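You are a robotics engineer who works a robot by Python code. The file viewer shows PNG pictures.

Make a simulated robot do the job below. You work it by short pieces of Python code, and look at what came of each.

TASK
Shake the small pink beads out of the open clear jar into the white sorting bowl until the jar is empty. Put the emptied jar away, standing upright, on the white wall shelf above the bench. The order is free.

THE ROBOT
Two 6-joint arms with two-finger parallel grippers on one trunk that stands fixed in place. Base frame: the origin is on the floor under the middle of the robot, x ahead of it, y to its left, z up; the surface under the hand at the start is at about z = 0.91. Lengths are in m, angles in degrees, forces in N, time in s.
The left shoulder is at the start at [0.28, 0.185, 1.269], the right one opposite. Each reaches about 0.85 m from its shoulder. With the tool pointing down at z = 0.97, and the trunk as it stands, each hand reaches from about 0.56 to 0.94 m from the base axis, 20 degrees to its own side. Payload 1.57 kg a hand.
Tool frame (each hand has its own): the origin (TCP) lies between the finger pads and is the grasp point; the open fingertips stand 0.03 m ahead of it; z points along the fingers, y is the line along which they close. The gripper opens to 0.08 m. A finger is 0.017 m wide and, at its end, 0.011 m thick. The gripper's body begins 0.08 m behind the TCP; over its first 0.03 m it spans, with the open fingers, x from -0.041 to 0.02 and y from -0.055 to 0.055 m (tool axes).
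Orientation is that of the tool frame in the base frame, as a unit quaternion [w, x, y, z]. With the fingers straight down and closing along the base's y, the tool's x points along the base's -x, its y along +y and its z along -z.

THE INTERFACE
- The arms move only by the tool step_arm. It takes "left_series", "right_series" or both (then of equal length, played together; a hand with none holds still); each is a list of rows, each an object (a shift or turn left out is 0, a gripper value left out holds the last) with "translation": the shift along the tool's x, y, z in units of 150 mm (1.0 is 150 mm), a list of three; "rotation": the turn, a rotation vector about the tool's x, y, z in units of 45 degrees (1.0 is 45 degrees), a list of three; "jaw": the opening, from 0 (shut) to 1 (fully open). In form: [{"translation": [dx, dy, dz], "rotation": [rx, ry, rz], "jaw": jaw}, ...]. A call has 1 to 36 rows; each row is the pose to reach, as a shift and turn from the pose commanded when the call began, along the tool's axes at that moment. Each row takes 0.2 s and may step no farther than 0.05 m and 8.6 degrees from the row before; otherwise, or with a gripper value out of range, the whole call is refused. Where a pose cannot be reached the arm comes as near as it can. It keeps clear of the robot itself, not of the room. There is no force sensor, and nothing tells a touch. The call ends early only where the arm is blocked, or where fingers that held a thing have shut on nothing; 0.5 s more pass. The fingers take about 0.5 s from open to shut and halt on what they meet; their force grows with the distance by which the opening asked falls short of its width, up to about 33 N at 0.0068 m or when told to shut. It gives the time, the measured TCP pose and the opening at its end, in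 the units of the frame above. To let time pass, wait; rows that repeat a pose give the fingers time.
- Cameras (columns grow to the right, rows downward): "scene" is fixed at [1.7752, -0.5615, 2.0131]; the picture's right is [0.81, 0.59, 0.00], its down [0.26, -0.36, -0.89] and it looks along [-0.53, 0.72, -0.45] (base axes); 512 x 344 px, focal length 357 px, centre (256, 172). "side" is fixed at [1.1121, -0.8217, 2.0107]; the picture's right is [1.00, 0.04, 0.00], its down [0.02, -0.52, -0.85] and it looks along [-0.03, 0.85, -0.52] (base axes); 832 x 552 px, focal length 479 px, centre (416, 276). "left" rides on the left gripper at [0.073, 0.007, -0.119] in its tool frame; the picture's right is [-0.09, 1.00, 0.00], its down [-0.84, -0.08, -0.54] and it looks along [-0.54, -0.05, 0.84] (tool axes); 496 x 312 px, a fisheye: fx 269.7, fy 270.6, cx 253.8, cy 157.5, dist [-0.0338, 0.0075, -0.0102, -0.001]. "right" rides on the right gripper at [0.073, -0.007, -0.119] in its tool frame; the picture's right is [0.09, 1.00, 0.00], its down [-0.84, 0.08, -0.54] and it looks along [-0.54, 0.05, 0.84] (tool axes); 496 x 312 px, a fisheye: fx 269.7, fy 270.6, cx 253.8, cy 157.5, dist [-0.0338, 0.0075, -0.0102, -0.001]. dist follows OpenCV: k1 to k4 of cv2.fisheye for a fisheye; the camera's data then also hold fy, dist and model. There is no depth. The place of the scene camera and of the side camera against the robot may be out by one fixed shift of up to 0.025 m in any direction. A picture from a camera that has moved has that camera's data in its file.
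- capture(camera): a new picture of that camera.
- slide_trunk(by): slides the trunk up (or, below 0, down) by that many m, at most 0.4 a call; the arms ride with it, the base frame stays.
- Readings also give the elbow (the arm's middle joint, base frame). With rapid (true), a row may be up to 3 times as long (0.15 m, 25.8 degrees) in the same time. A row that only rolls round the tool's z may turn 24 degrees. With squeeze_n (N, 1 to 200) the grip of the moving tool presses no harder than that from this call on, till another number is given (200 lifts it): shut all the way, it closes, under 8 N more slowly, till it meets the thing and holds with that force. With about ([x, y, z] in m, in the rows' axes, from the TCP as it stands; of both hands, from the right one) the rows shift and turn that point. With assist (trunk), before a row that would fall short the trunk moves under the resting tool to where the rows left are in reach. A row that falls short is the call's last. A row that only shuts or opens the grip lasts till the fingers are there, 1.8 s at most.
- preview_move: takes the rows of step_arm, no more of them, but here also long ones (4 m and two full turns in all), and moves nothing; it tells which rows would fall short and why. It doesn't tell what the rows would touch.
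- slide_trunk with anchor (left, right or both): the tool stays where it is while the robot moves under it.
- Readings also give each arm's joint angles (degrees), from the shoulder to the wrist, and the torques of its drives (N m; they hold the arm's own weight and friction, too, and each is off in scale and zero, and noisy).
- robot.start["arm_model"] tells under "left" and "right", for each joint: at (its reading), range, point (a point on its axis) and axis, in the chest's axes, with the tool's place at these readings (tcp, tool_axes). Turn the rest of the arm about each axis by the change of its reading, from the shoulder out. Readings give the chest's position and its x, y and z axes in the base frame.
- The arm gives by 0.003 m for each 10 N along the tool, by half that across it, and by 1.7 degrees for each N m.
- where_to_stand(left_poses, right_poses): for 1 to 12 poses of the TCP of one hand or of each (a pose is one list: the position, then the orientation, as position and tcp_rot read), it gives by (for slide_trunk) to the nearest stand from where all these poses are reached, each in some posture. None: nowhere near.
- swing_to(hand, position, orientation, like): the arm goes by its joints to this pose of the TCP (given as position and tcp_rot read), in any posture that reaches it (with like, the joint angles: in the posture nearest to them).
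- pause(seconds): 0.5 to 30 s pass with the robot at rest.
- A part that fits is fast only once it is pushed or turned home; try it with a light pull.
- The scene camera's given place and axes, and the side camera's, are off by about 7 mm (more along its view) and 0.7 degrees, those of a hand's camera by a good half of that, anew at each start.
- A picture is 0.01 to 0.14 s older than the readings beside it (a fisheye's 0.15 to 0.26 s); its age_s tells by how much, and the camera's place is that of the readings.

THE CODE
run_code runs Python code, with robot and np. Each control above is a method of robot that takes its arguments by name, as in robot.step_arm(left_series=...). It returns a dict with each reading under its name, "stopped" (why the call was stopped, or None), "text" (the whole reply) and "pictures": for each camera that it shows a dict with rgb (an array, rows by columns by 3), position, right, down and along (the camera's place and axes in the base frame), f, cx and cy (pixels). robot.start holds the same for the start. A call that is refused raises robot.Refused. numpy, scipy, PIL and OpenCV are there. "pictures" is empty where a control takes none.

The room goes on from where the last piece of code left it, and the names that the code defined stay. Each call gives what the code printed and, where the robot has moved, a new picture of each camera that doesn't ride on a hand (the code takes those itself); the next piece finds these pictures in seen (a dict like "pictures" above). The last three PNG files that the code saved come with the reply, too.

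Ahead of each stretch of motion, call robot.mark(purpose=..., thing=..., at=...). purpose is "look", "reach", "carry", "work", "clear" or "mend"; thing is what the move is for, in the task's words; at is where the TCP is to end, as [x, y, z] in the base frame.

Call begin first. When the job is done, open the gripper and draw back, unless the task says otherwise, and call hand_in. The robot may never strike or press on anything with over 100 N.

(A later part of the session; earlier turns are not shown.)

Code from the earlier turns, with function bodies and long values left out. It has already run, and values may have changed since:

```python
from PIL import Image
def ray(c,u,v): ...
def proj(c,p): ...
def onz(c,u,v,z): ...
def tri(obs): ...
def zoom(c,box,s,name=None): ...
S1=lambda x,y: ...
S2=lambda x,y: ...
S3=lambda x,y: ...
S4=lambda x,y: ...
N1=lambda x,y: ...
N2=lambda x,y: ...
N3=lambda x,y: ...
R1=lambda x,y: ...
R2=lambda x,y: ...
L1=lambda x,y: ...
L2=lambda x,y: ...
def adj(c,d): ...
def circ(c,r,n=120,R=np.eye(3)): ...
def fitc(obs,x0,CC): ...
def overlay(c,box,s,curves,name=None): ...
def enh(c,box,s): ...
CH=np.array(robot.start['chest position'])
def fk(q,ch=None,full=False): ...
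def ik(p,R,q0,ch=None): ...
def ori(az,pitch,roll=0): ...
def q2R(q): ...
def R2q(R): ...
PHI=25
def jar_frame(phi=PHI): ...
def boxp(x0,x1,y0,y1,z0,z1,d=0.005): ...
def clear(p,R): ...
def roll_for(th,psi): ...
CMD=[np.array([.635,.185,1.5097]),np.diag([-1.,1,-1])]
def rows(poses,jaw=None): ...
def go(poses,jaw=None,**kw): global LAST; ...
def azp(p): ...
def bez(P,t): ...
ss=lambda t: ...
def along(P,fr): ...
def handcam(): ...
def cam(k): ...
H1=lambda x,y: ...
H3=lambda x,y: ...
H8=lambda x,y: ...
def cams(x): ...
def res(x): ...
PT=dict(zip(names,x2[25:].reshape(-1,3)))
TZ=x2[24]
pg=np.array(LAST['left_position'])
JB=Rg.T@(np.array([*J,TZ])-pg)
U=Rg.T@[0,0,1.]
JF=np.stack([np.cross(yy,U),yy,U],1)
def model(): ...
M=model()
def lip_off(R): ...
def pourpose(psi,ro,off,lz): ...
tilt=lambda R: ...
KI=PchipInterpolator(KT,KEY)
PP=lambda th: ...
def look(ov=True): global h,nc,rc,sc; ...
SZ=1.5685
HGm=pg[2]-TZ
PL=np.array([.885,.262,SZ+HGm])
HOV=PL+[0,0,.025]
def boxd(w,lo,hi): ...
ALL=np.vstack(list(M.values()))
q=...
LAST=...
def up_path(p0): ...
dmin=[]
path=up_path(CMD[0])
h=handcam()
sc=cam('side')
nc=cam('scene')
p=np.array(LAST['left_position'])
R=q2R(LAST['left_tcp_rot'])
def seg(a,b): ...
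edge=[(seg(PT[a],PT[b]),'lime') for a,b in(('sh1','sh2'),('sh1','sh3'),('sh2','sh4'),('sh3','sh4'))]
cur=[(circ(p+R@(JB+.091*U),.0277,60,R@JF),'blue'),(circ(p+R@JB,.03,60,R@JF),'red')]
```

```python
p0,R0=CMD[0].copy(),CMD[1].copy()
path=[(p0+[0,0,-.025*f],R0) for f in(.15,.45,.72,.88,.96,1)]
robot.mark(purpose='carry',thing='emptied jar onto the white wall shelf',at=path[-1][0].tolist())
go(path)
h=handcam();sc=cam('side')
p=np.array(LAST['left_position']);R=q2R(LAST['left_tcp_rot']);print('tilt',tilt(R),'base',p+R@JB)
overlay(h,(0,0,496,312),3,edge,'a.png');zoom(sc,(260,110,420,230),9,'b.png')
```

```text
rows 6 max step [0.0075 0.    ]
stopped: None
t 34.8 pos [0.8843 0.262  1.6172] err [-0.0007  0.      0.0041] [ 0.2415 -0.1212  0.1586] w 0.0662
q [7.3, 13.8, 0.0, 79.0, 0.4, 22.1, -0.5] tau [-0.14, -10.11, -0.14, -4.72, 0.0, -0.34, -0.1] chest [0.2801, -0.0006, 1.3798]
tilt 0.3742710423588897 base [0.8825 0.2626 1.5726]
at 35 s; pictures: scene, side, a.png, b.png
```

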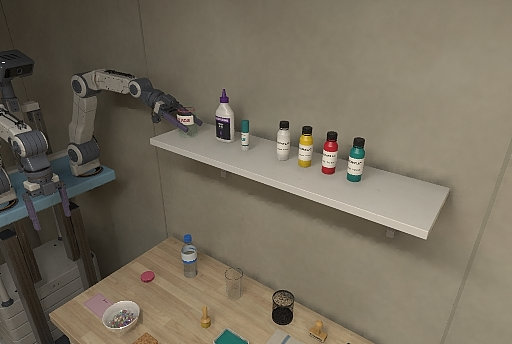

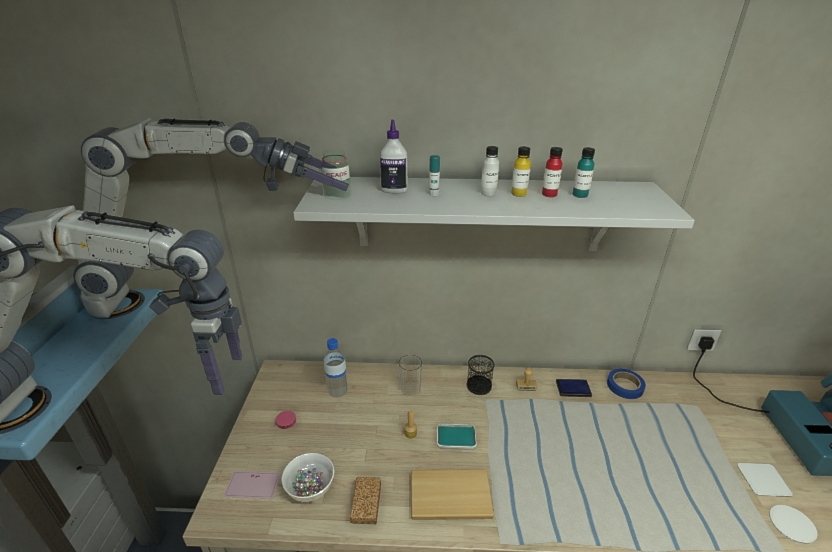

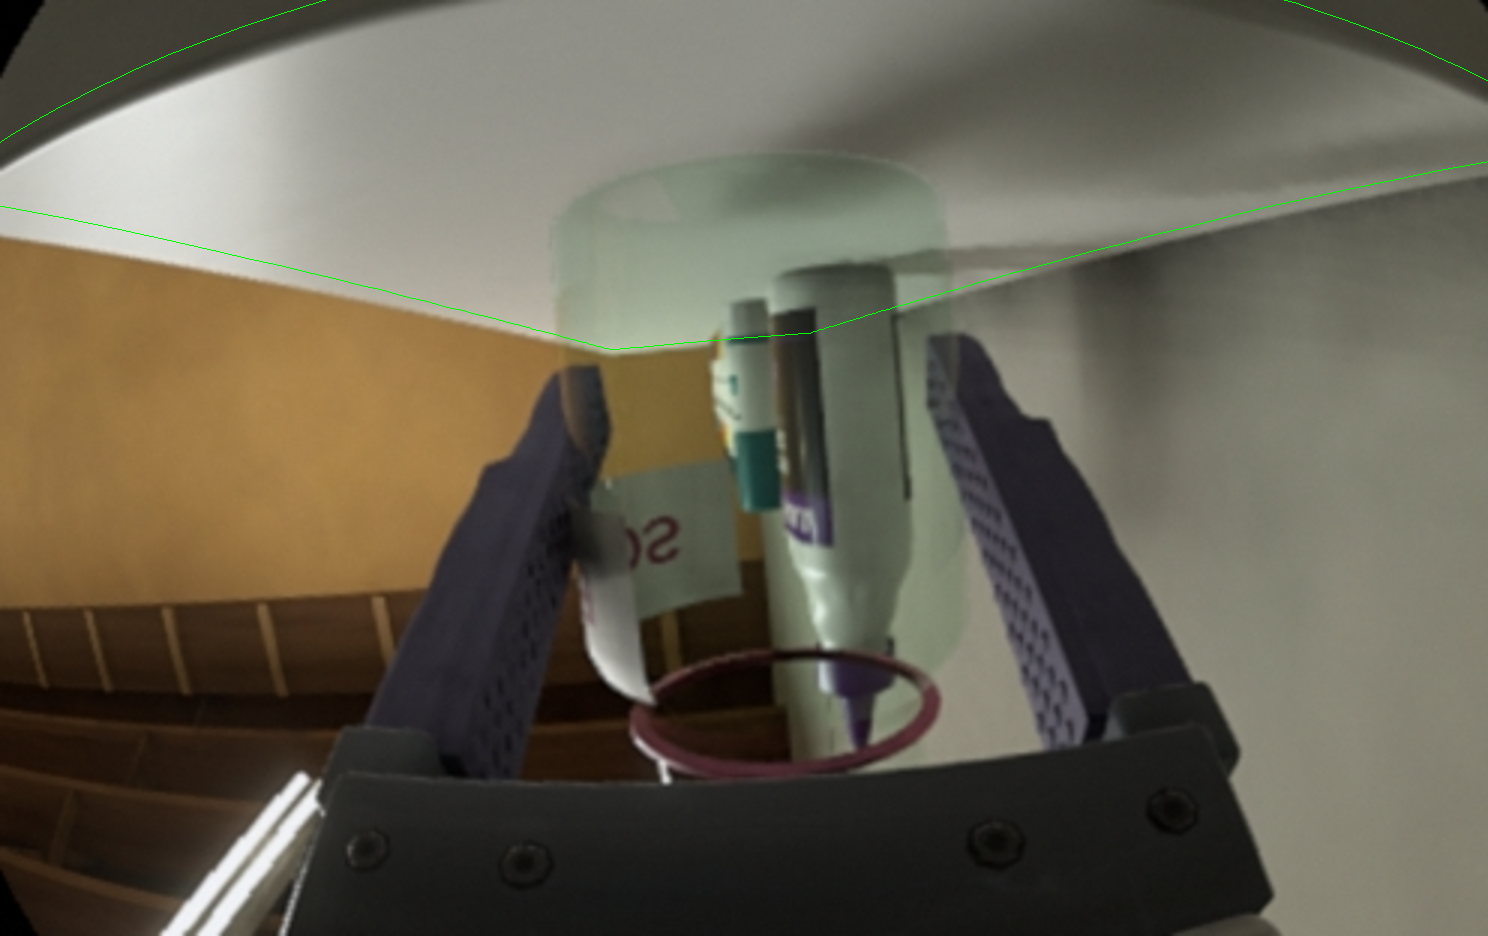

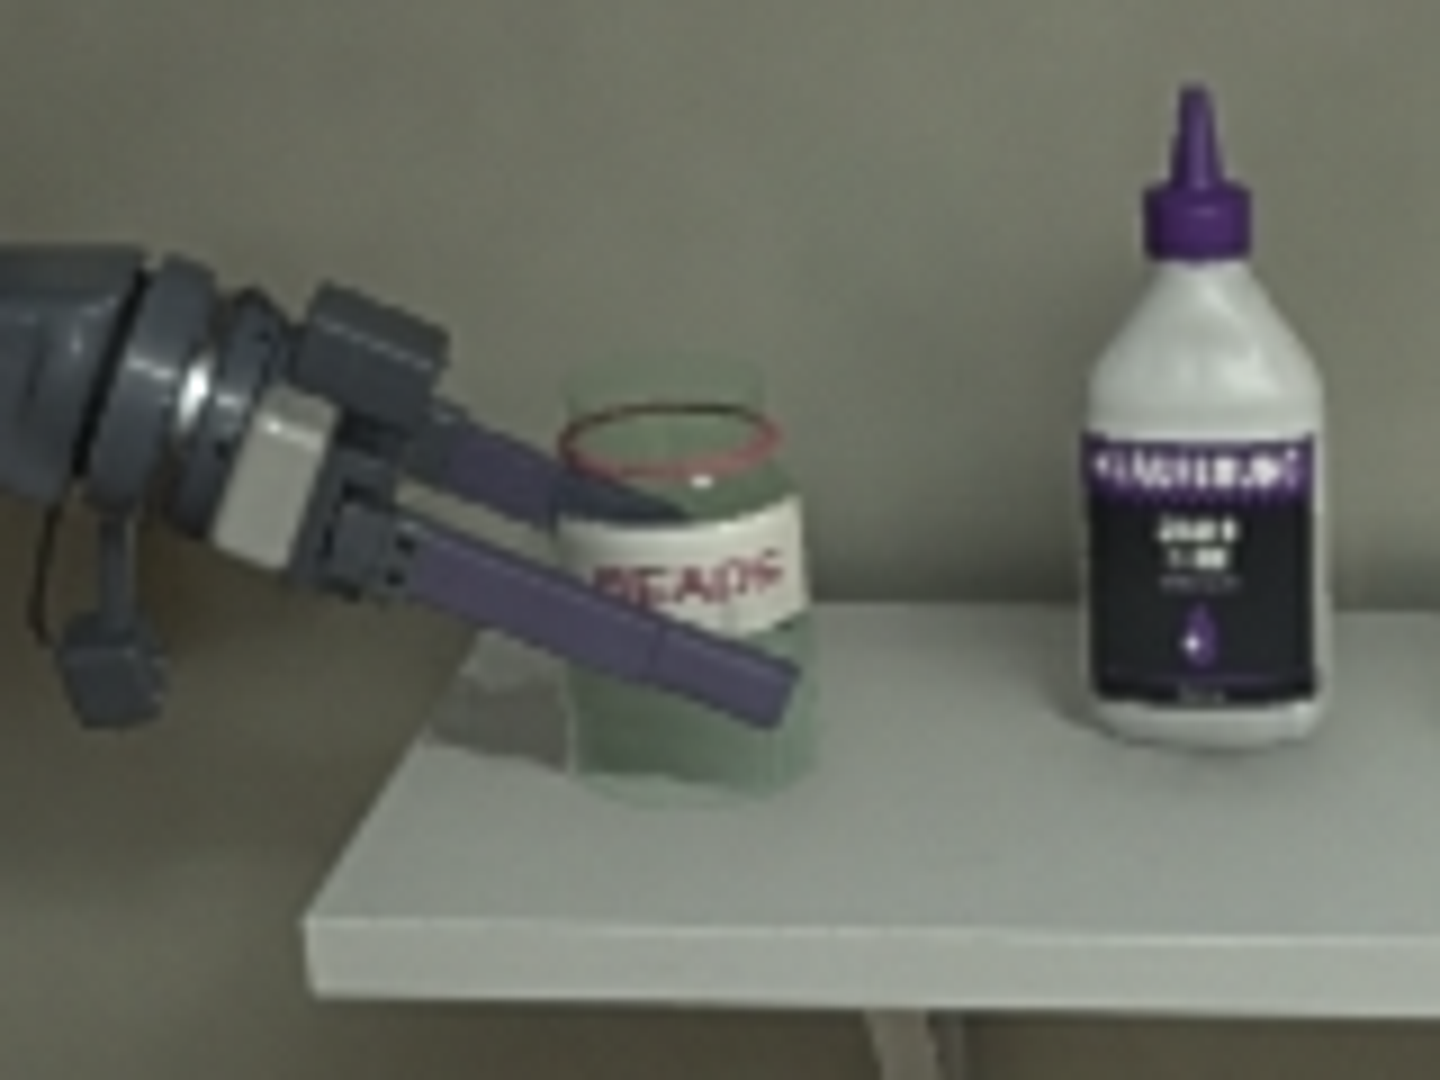

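```python
p0,R0=CMD[0].copy(),CMD[1].copy()
end=p0-.15*R0[:,2]
robot.mark(purpose='clear',thing='emptied jar on the white wall shelf',at=end.tolist())
go([(p0,R0)],1.0)
if LAST['left_width']>.077:
    go([(p0+(end-p0)*f,R0) for f in ss(np.arange(1,9)/8)],1.0)
h=handcam();sc=cam('side');rc=cam('right')
zoom(h,(0,0,496,312),3).rotate(180).save('a.png')
zoom(rc,(180,0,496,250),5,'b.png')
Image.fromarray(np.vstack([np.array(zoom(sc,(180,100,480,240),5)),np.array(zoom(sc,(180,340,480,552),5))])).save('c.png')
```

```text
rows 1 max step [0 0]
stopped: None
t 35.4 pos [0.8855 0.2625 1.6148] err [0.0005 0.0005 0.0017] [ 0.2765 -0.1112  0.0006] w 0.0802
q [7.3, 13.8, 0.0, 79.4, 0.5, 21.7, -0.5] tau [0.0, -11.91, -0.17, -6.08, -0.13, -0.95, -0.02] chest [0.2802, -0.0006, 1.3797]
rows 8 max step [0.0275 0.    ]
stopped: None
t 37.5 pos [0.7497 0.2455 1.6777] err [-0.0004  0.0007  0.0012] [ 0.0221 -0.1195  0.0271] w 0.0802
q [7.4, -9.1, 0.0, 93.6, 0.5, 30.3, -0.5] tau [0.37, -6.04, -0.15, -6.46, 0.06, -0.81, -0.07] chest [0.2802, -0.0006, 1.3797]
at 38 s; pictures: scene, side, a.png, b.png, c.png
```

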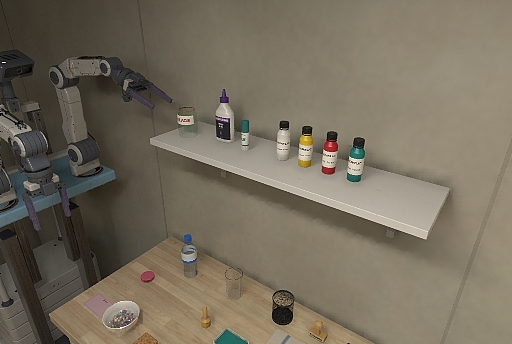

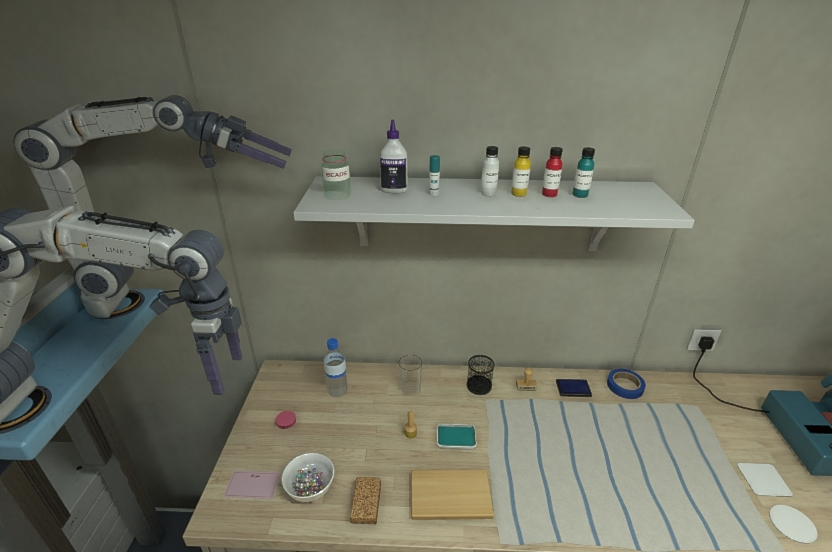

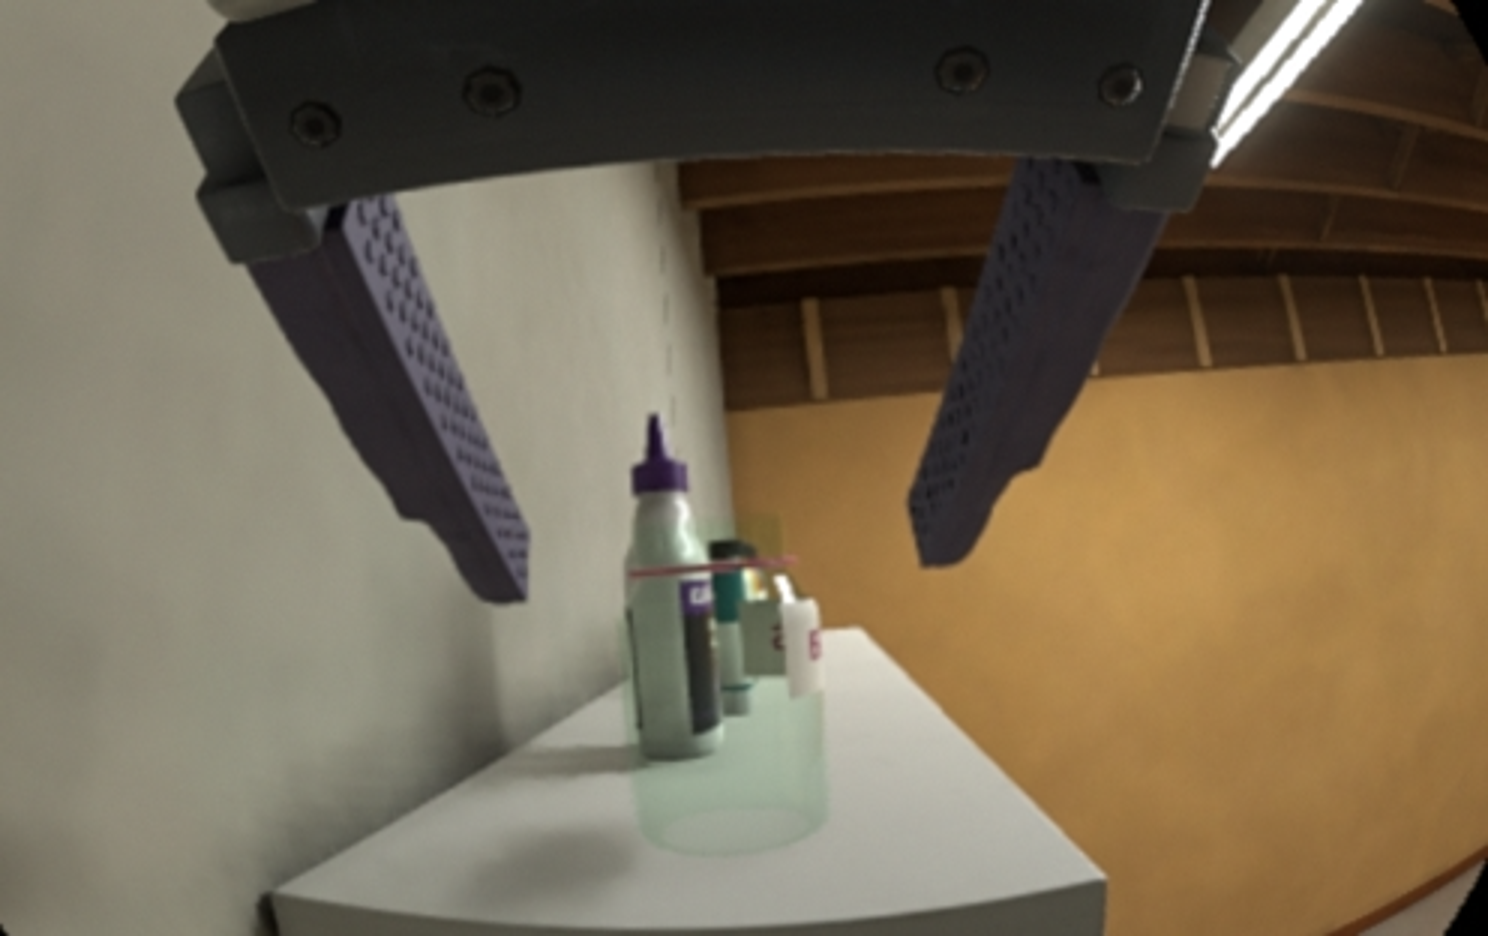

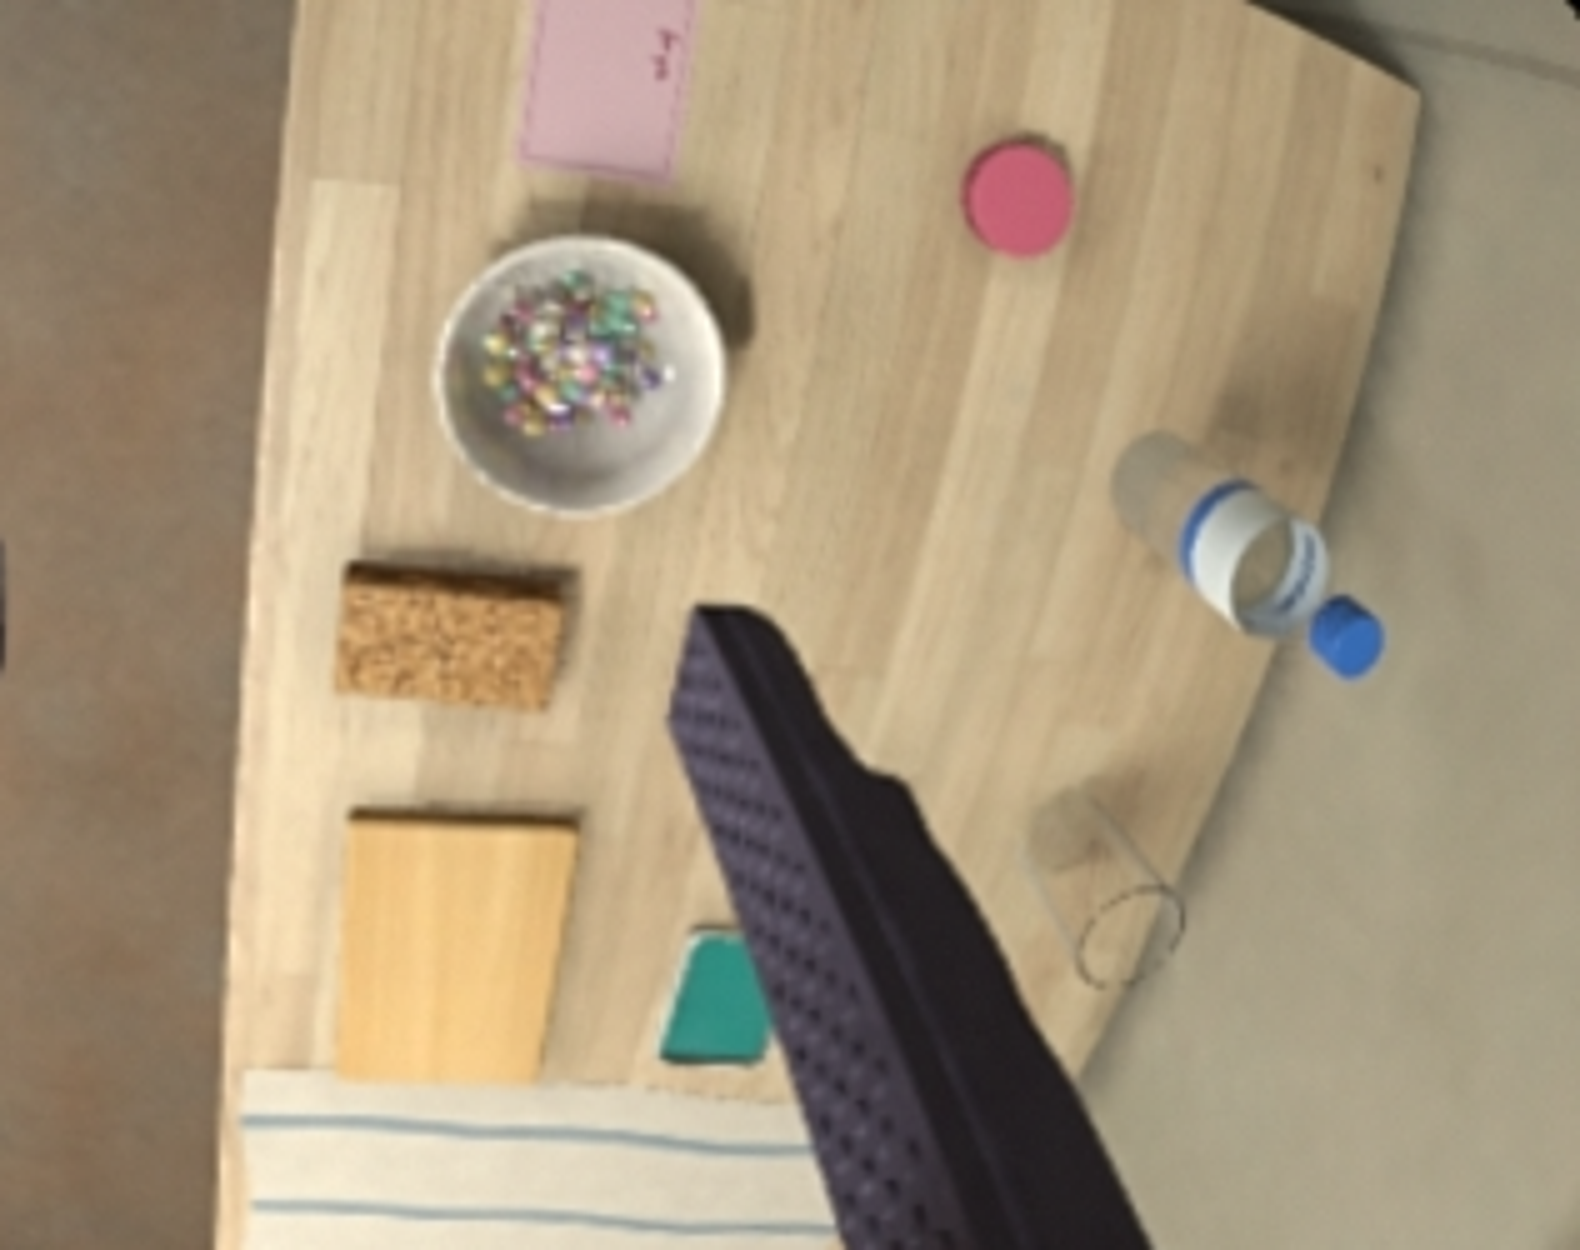

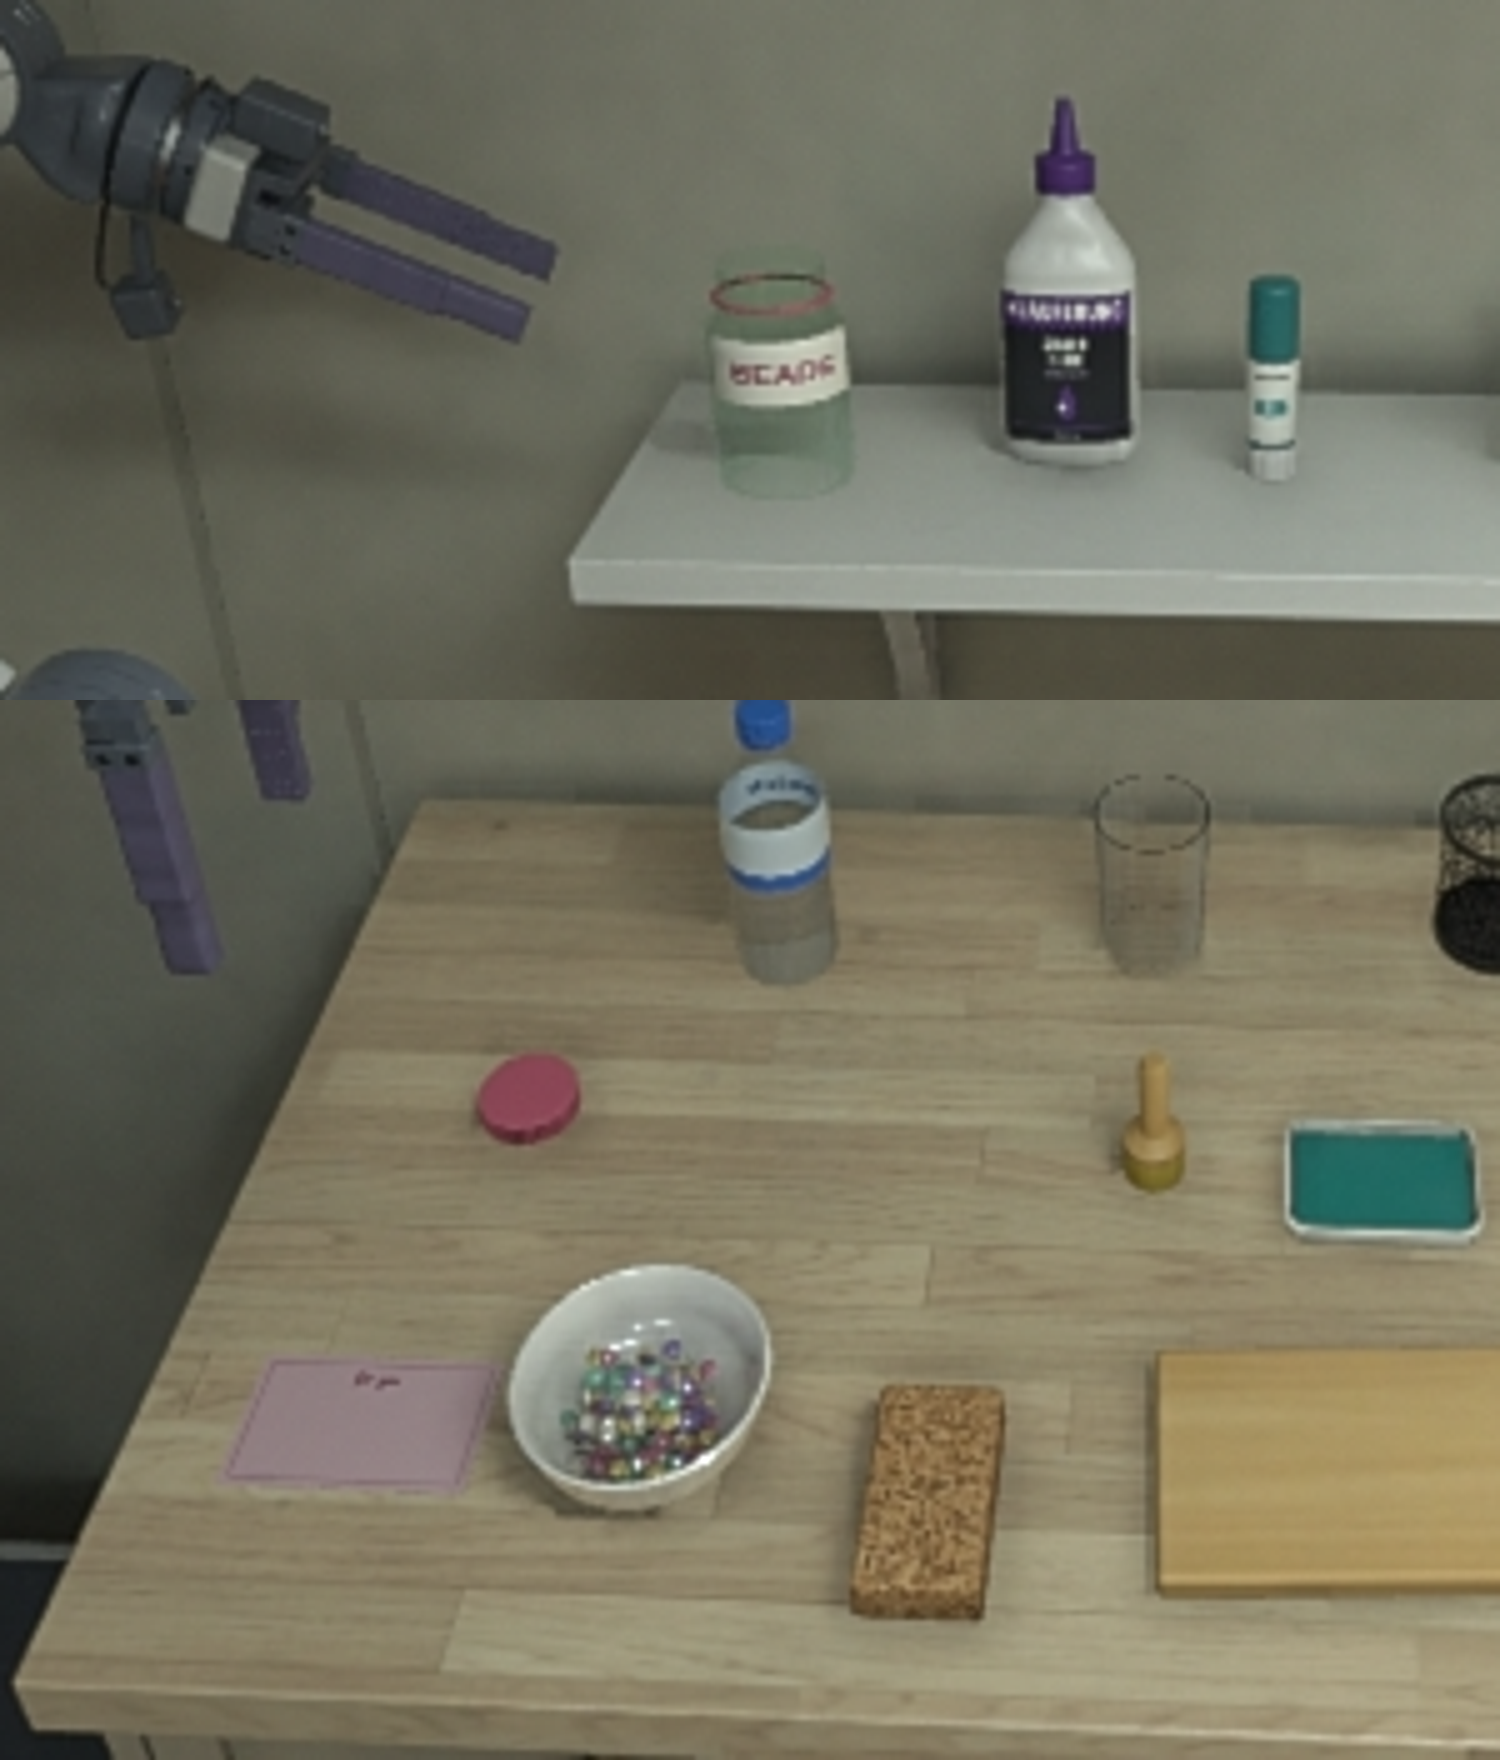

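Request:
hand_in()

```text
Handed in.
```

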